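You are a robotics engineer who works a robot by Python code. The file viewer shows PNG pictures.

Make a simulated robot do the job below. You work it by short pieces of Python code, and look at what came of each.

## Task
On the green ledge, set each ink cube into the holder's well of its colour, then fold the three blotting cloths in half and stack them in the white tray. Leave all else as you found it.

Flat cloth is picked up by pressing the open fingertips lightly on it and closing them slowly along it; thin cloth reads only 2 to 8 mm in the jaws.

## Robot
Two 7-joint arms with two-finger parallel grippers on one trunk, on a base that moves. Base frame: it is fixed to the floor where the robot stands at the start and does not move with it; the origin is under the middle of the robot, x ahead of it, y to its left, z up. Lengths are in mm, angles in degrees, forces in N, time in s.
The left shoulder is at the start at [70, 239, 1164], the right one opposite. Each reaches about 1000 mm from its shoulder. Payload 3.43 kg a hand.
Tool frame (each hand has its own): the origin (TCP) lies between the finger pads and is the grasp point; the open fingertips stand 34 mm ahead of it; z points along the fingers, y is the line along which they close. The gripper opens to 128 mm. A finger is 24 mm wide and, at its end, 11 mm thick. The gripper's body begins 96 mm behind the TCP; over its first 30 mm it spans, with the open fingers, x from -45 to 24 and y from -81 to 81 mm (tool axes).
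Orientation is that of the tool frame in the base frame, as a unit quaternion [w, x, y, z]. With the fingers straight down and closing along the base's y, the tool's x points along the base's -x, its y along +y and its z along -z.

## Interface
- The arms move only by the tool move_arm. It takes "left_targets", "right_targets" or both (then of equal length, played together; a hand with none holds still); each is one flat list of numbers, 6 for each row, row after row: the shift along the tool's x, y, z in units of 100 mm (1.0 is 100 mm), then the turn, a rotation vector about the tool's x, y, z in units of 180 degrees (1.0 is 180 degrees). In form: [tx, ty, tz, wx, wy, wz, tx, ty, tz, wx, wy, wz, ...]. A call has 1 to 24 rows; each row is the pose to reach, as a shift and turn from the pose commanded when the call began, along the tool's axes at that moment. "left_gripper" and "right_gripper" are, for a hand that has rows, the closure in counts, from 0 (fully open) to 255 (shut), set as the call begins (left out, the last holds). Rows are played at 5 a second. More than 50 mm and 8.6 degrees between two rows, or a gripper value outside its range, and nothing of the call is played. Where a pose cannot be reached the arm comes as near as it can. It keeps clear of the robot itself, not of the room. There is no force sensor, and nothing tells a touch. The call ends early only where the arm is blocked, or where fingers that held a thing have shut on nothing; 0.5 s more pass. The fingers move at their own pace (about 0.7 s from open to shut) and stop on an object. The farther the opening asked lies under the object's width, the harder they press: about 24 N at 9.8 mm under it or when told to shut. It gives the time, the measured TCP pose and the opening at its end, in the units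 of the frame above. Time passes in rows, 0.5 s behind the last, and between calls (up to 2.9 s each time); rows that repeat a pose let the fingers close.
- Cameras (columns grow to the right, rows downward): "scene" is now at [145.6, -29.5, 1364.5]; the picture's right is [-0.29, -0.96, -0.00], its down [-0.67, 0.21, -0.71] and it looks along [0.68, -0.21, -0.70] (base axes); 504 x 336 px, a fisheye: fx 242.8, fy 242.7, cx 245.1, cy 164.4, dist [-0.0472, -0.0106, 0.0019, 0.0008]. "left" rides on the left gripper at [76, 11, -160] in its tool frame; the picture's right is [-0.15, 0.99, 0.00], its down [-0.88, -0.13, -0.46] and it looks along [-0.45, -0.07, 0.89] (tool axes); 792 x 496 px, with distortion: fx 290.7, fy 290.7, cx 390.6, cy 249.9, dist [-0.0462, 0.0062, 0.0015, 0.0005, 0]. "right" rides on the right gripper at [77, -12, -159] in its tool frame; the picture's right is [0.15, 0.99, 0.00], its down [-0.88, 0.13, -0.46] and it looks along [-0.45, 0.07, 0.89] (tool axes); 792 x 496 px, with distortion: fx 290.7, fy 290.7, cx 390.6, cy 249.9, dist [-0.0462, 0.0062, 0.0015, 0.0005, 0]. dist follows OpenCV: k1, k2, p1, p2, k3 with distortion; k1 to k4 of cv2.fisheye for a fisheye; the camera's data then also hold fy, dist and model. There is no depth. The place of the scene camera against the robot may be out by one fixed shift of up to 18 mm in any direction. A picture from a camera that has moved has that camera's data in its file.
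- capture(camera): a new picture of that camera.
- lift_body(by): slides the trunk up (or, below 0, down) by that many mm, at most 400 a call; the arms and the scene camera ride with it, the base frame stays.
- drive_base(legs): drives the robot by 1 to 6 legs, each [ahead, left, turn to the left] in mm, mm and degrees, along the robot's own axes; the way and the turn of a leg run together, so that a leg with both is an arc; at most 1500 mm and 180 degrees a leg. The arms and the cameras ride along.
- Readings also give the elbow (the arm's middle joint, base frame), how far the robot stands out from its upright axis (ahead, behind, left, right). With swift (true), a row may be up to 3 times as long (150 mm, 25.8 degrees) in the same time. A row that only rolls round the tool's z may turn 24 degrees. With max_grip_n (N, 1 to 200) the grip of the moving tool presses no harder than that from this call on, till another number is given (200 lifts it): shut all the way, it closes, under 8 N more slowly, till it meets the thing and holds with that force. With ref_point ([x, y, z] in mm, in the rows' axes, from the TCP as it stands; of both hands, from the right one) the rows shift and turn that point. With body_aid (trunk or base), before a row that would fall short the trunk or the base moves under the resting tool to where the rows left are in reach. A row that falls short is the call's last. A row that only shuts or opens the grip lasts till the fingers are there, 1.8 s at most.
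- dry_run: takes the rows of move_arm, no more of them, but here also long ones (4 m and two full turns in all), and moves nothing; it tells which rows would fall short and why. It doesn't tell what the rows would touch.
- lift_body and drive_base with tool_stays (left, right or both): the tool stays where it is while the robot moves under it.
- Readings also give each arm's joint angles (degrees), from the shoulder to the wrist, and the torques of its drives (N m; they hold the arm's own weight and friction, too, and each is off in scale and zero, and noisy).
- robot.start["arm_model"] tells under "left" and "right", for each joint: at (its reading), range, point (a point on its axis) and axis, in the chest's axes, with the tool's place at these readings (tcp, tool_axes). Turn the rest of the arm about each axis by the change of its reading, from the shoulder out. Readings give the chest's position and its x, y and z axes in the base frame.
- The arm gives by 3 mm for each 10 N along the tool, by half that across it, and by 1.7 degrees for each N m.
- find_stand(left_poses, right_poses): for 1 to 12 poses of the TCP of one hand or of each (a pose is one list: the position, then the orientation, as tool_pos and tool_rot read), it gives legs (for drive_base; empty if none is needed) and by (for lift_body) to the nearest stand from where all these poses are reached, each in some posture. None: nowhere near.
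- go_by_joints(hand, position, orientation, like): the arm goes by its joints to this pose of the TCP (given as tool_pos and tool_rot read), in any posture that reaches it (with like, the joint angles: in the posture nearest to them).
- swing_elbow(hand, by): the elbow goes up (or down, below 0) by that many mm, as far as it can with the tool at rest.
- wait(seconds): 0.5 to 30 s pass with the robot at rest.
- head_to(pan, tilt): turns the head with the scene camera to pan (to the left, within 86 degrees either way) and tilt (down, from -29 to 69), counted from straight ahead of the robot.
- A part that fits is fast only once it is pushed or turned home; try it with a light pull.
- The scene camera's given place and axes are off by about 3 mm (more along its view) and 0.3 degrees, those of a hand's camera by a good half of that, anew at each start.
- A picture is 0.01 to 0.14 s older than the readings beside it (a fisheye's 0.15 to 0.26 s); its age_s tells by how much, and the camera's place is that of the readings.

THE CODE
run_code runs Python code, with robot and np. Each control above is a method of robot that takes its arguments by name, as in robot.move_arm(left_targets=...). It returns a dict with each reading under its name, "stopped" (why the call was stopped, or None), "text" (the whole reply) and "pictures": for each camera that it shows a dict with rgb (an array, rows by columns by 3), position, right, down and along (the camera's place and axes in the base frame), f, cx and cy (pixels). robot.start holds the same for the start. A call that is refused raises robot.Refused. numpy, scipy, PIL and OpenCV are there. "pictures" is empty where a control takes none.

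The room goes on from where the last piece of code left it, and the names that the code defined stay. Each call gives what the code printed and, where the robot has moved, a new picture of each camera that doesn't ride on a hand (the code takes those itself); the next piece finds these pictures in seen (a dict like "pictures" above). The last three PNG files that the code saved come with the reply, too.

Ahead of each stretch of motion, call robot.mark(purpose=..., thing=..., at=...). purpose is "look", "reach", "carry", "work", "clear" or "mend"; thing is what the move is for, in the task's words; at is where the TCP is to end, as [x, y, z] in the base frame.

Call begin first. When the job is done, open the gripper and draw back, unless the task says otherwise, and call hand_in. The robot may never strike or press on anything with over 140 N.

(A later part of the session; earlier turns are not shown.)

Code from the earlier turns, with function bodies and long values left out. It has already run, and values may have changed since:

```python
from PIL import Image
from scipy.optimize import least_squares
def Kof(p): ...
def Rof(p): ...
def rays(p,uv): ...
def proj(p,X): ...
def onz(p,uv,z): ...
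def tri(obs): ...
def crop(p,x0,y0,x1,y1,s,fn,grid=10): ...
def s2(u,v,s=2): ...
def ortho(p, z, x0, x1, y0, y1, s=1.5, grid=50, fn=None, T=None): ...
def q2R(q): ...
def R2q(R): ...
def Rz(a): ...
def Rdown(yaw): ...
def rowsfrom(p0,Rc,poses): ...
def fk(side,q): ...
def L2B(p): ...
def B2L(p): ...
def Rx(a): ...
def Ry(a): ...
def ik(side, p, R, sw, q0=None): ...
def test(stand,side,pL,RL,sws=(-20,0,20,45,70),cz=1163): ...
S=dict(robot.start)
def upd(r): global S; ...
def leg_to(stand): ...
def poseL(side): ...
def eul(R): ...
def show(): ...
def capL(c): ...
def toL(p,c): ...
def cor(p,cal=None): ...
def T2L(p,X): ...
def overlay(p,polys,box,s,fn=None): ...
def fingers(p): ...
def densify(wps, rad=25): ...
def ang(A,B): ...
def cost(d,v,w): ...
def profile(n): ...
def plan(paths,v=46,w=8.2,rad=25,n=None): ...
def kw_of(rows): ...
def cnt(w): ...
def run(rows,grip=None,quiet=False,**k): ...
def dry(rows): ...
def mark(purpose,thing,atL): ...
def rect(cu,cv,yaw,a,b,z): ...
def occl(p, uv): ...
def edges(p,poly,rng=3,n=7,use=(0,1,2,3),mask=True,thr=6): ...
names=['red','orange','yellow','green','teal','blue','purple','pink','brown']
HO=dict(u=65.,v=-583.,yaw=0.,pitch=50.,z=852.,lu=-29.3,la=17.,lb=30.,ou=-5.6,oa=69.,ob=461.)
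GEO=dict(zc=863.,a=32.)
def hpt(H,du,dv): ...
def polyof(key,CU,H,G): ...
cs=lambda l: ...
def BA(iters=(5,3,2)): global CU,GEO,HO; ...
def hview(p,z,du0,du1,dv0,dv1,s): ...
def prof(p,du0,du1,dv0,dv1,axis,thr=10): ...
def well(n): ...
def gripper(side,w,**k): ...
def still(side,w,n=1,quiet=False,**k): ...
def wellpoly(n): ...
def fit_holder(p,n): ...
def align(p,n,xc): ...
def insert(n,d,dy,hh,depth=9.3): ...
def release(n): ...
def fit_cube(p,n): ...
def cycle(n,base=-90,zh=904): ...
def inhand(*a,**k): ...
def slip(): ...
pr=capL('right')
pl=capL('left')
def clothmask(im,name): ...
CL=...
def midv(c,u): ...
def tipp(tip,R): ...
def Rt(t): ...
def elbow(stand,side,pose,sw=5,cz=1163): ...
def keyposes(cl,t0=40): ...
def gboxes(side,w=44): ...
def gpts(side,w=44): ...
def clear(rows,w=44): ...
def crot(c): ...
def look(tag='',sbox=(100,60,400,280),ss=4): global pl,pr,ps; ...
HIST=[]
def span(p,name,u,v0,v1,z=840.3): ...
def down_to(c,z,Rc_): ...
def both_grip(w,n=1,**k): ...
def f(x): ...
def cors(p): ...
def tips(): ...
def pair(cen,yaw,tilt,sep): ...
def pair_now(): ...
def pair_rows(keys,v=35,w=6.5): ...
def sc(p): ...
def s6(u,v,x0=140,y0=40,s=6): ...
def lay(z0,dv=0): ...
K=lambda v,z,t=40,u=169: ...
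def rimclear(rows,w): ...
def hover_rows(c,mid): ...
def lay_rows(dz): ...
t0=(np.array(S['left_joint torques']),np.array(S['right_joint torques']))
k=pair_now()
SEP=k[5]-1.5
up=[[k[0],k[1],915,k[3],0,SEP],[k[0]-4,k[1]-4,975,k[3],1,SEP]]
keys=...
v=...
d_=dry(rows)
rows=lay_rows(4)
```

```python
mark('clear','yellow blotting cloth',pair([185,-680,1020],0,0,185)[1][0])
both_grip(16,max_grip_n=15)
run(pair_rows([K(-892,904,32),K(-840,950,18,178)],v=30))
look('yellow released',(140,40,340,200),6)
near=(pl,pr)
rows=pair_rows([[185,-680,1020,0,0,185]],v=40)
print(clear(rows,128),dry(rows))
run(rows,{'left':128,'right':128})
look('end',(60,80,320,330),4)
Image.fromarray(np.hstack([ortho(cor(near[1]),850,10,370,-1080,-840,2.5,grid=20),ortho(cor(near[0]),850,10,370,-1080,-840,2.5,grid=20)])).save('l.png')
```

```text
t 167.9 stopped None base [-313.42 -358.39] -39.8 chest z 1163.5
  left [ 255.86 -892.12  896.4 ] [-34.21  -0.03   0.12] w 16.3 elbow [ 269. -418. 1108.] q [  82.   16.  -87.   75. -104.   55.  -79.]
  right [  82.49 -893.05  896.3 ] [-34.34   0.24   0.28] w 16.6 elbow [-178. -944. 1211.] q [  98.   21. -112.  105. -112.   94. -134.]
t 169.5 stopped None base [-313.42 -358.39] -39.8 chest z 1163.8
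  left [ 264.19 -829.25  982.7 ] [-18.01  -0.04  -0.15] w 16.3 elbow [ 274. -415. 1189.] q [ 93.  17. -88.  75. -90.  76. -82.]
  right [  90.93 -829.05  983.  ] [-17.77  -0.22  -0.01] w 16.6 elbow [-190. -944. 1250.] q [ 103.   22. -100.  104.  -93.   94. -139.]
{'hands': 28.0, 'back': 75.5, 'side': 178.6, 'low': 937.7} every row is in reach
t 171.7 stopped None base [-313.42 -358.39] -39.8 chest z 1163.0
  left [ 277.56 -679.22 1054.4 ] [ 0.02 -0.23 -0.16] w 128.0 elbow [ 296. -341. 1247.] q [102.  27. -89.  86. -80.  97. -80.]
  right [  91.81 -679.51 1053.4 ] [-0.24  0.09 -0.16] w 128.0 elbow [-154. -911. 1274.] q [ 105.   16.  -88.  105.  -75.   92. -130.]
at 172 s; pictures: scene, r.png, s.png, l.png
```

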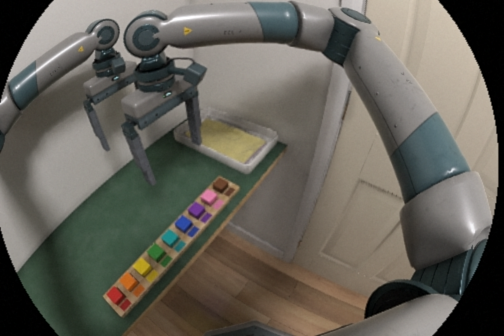

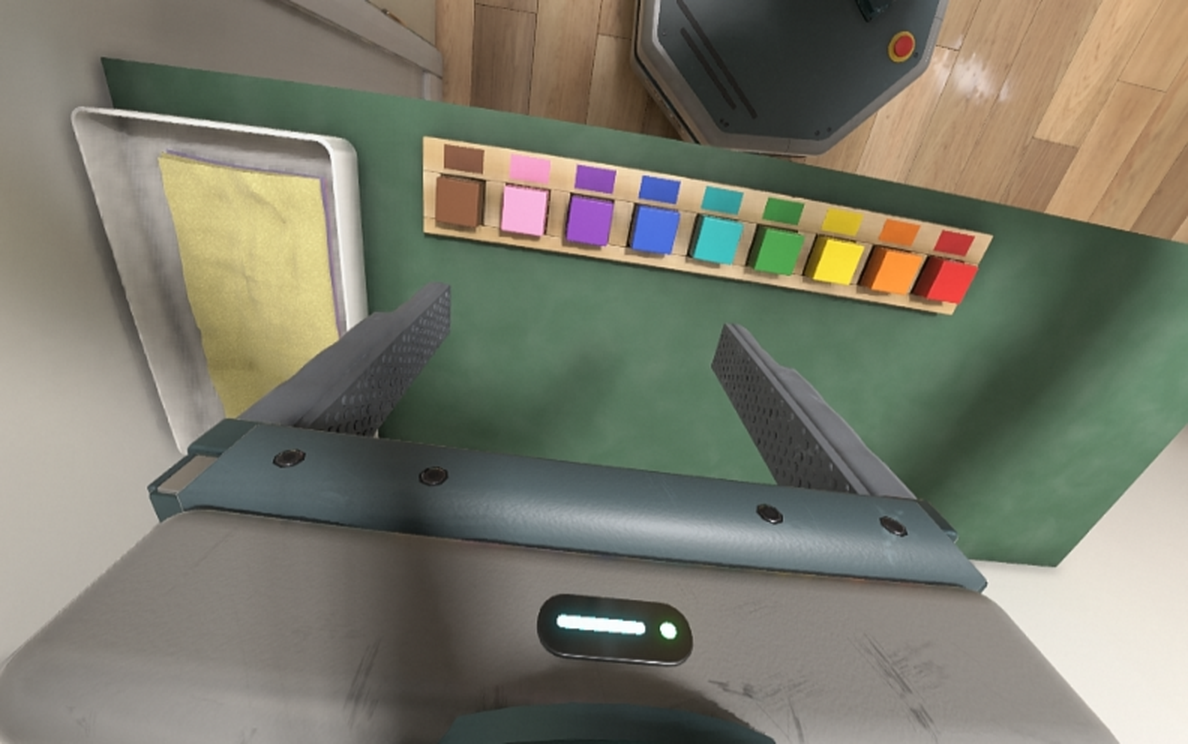

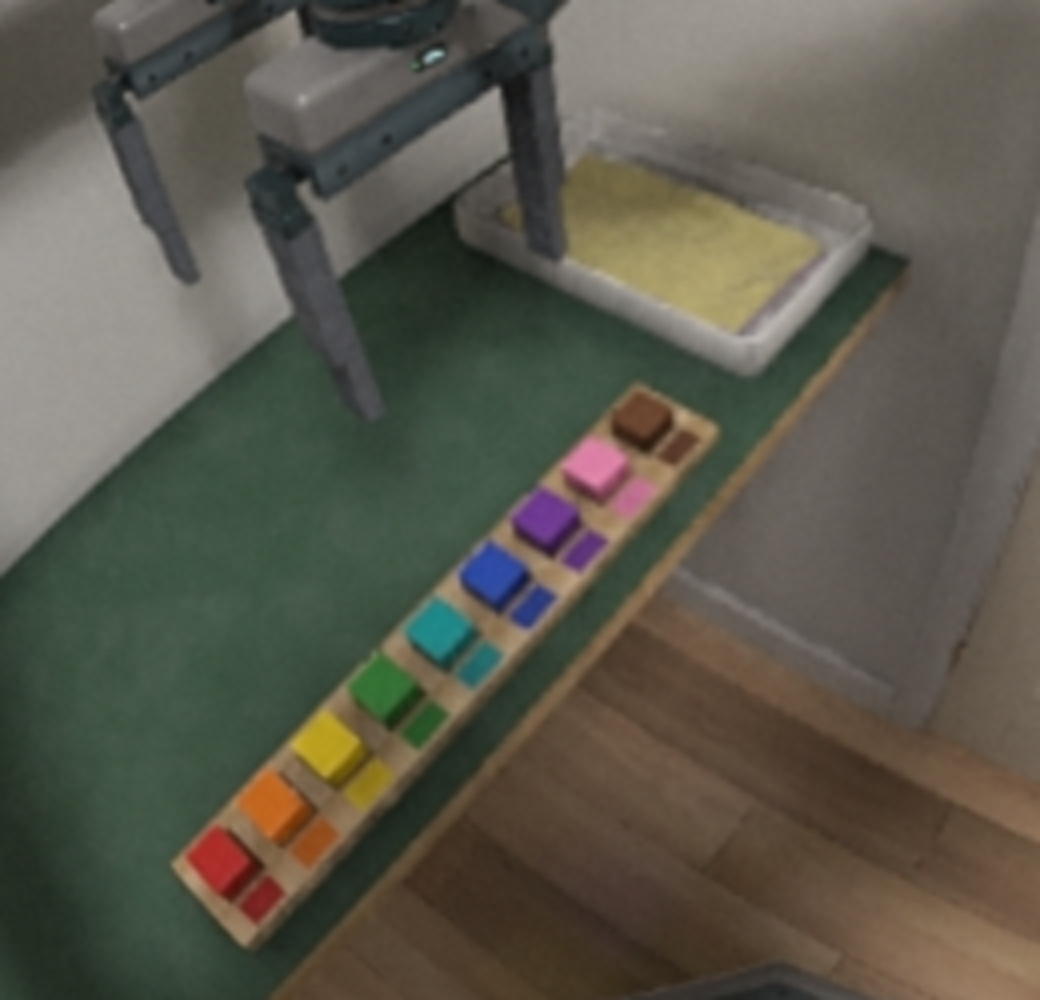

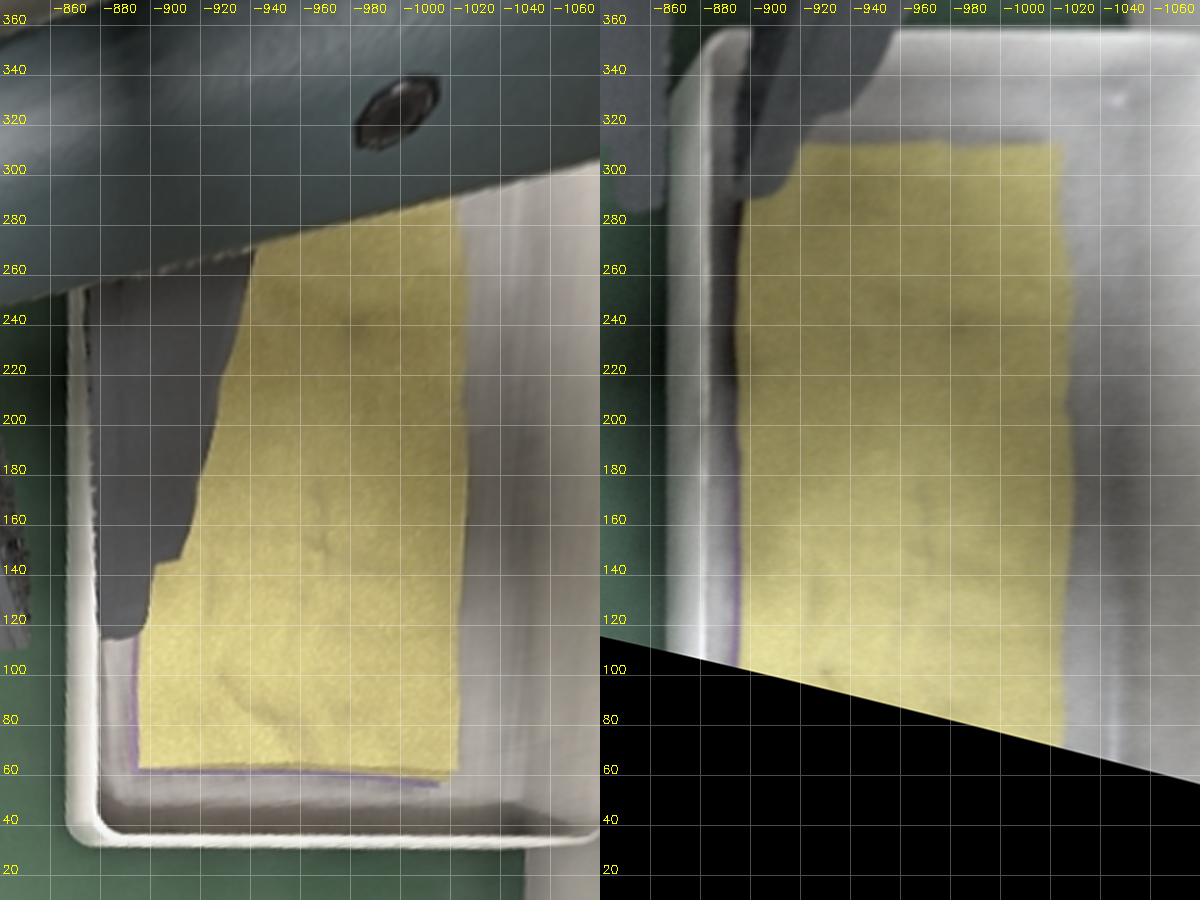

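```python
views=[pr,pl]+[h[2] for h in HIST if h[0] in('after drive','purple hover','yellow hover','purple released')]
for n in names:
    x=np.r_[well(n),HO['yaw'],867.5]; po=lambda x: rect(x[0],x[1],x[2],GEO['a'],GEO['a'],x[3])
    for rng in(3,2):
        ob=[(cor(p),edges(p,po(x),rng,n=7)) for p in views]; ob=[o for o in ob if len(o[1])>8]
        def f(x):
            P_=po(x); return np.concatenate([((proj(q,np.array([P_[e]+(P_[(e+1)%4]-P_[e])*t for e,t,_,_ in es]))-np.array([e[2] for e in es]))*np.array([e[3] for e in es])).sum(1)/.5 for q,es in ob])
        x=least_squares(f,x,loss='soft_l1').x
    print(n,len(ob),'off centre',x[:2]-well(n),'yaw %.1f top z %.1f'%(x[2],x[3]))
print('seated would be about',HO['z']-9.3+25,'; on the rim',HO['z']+25)
ortho(cor(pr),852,0,360,-1090,-330,2,grid=50,fn='r.png');
```

```text
red 3 off centre [ 0.69 -0.64] yaw -0.0 top z 871.2
orange 3 off centre [0.59 1.29] yaw 0.0 top z 868.4
yellow 4 off centre [0.52 0.56] yaw -0.3 top z 868.6
green 4 off centre [0.89 0.89] yaw -0.3 top z 868.5
teal 5 off centre [-0.13  0.9 ] yaw -1.3 top z 868.3
blue 5 off centre [-0.19  1.35] yaw -0.4 top z 868.2
purple 4 off centre [0.5  0.38] yaw -0.5 top z 868.3
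pink 4 off centre [0.24 0.37] yaw -0.7 top z 867.3
brown 4 off centre [ 0.77 -0.17] yaw -1.3 top z 867.6
seated would be about 867.879719002497 ; on the rim 877.179719002497
at 172 s; pictures: r.png
```

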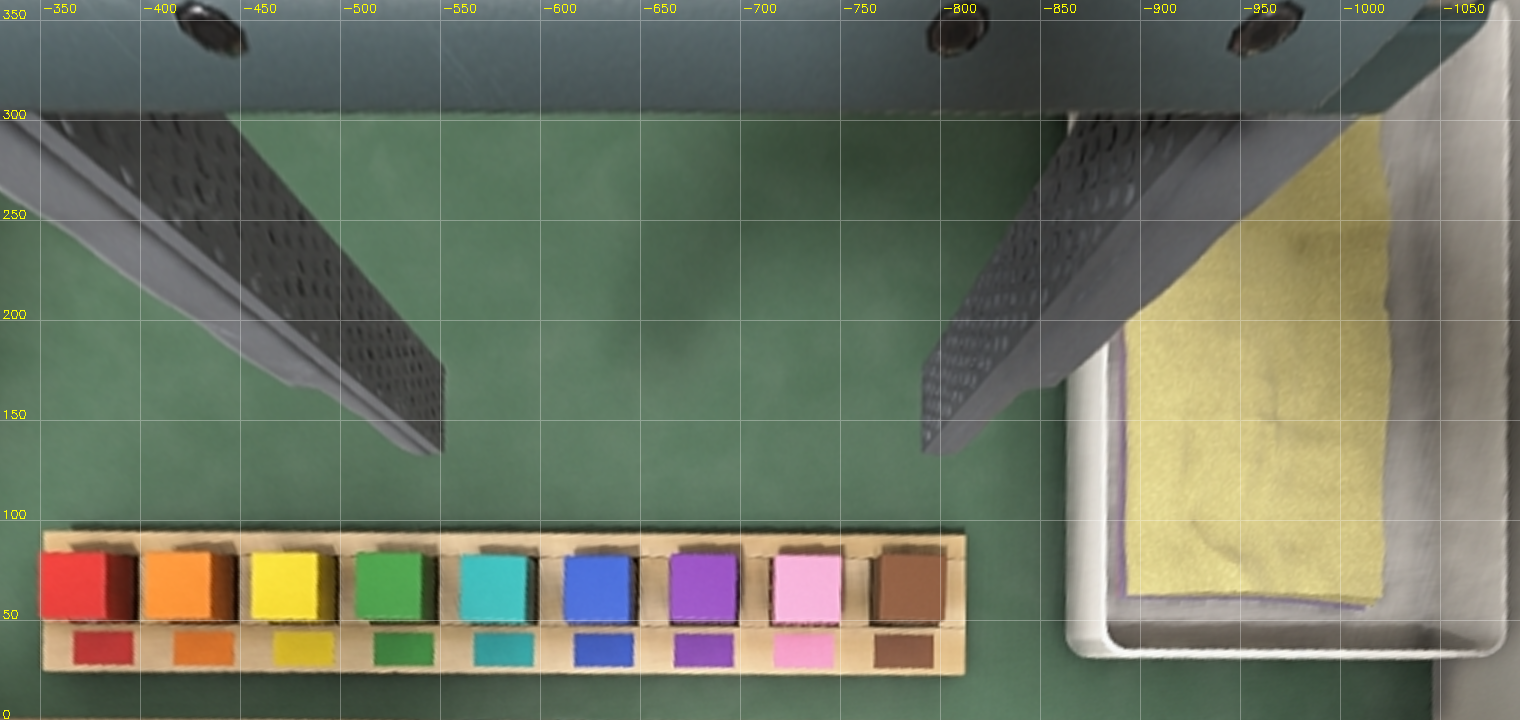

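```python
vs=[pr]+[h[2] for h in HIST if h[0] in('pink hover','pink lifted','after drive','yellow hover')]+[h[1] for h in HIST if h[0]=='pink lifted']
tiles=[]
for p in vs:
    q=cor(p); polys=[rect(*(well(n)+[.5,.8]),HO['yaw'],31.3,31.3,868.3) for n in('red','orange')]+[wellpoly('red'),wellpoly('orange')]
    c=proj(q,np.r_[well('red')+[0,-20],862])[0]; x0=int(np.clip(c[0]-65,0,792-130)); y0=int(np.clip(c[1]-50,0,496-100))
    tiles.append(overlay(q,polys[:2],(x0,y0,x0+130,y0+100),4.5))
Image.fromarray(np.vstack([np.hstack(tiles[:3]),np.hstack(tiles[3:6])])).save('r.png')
for z0 in(866,868.3,871):
  for n in('red','orange'):
    x=np.r_[well(n)+[.5,.8],HO['yaw'],z0]; po=lambda x: rect(x[0],x[1],x[2],GEO['a'],GEO['a'],x[3])
    for rng in(2,1.5):
        ob=[(cor(p),edges(p,po(x),rng,n=7)) for p in vs]; ob=[o for o in ob if len(o[1])>8]
        def f(x):
            P_=po(x); return np.concatenate([((proj(q,np.array([P_[e]+(P_[(e+1)%4]-P_[e])*t for e,t,_,_ in es]))-np.array([e[2] for e in es]))*np.array([e[3] for e in es])).sum(1)/.5 for q,es in ob])
        s=least_squares(f,x,loss='soft_l1'); x=s.x
    print(z0,n,len(ob),len(s.fun),x[:2]-well(n),x[2:],np.median(np.abs(s.fun))*.5)
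```

```text
866 red 4 73 [-0.03  1.05] [  0.14 867.81] 0.15085203999863517
866 orange 5 101 [0.4  1.35] [ -0.21 868.25] 0.14809233664087296
868.3 red 5 101 [0.13 1.65] [  0.14 868.58] 0.20231583136053619
868.3 orange 5 101 [0.39 1.38] [ -0.42 868.29] 0.15481741033757776
871 red 4 91 [0.1  1.71] [  0.25 868.62] 0.1795891844690962
871 orange 5 90 [0.5  0.78] [ -0.46 869.48] 0.24541653658074536
at 172 s; pictures: r.png
```

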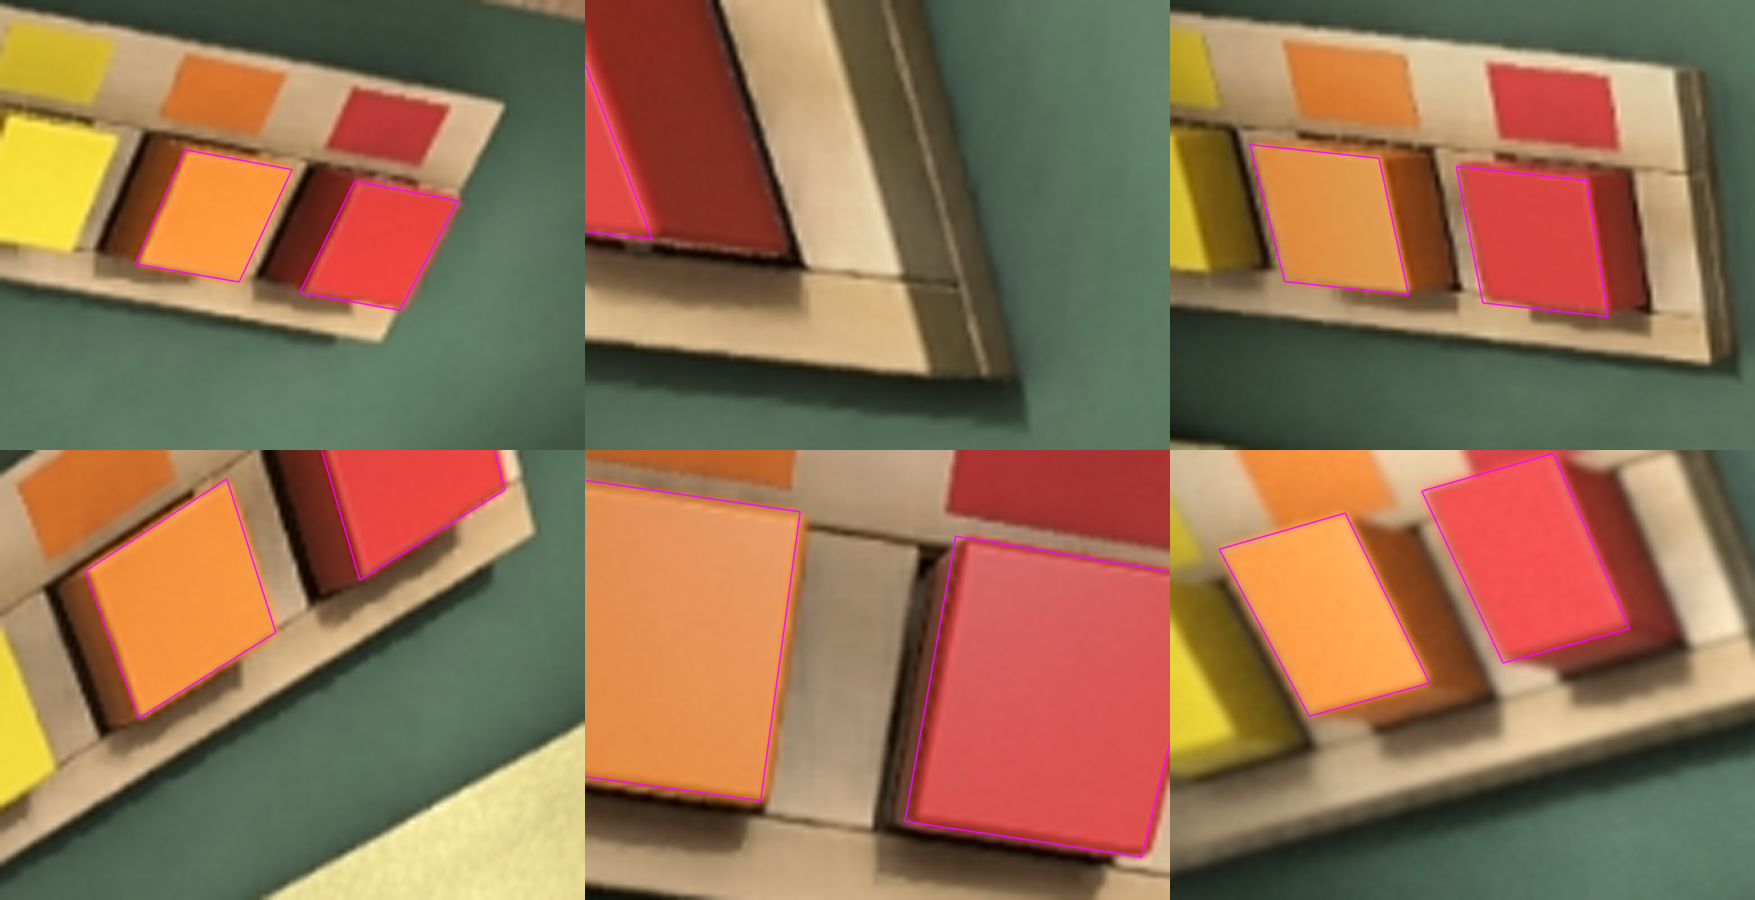

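Request:
hand_in()

```text
Handed in.
```

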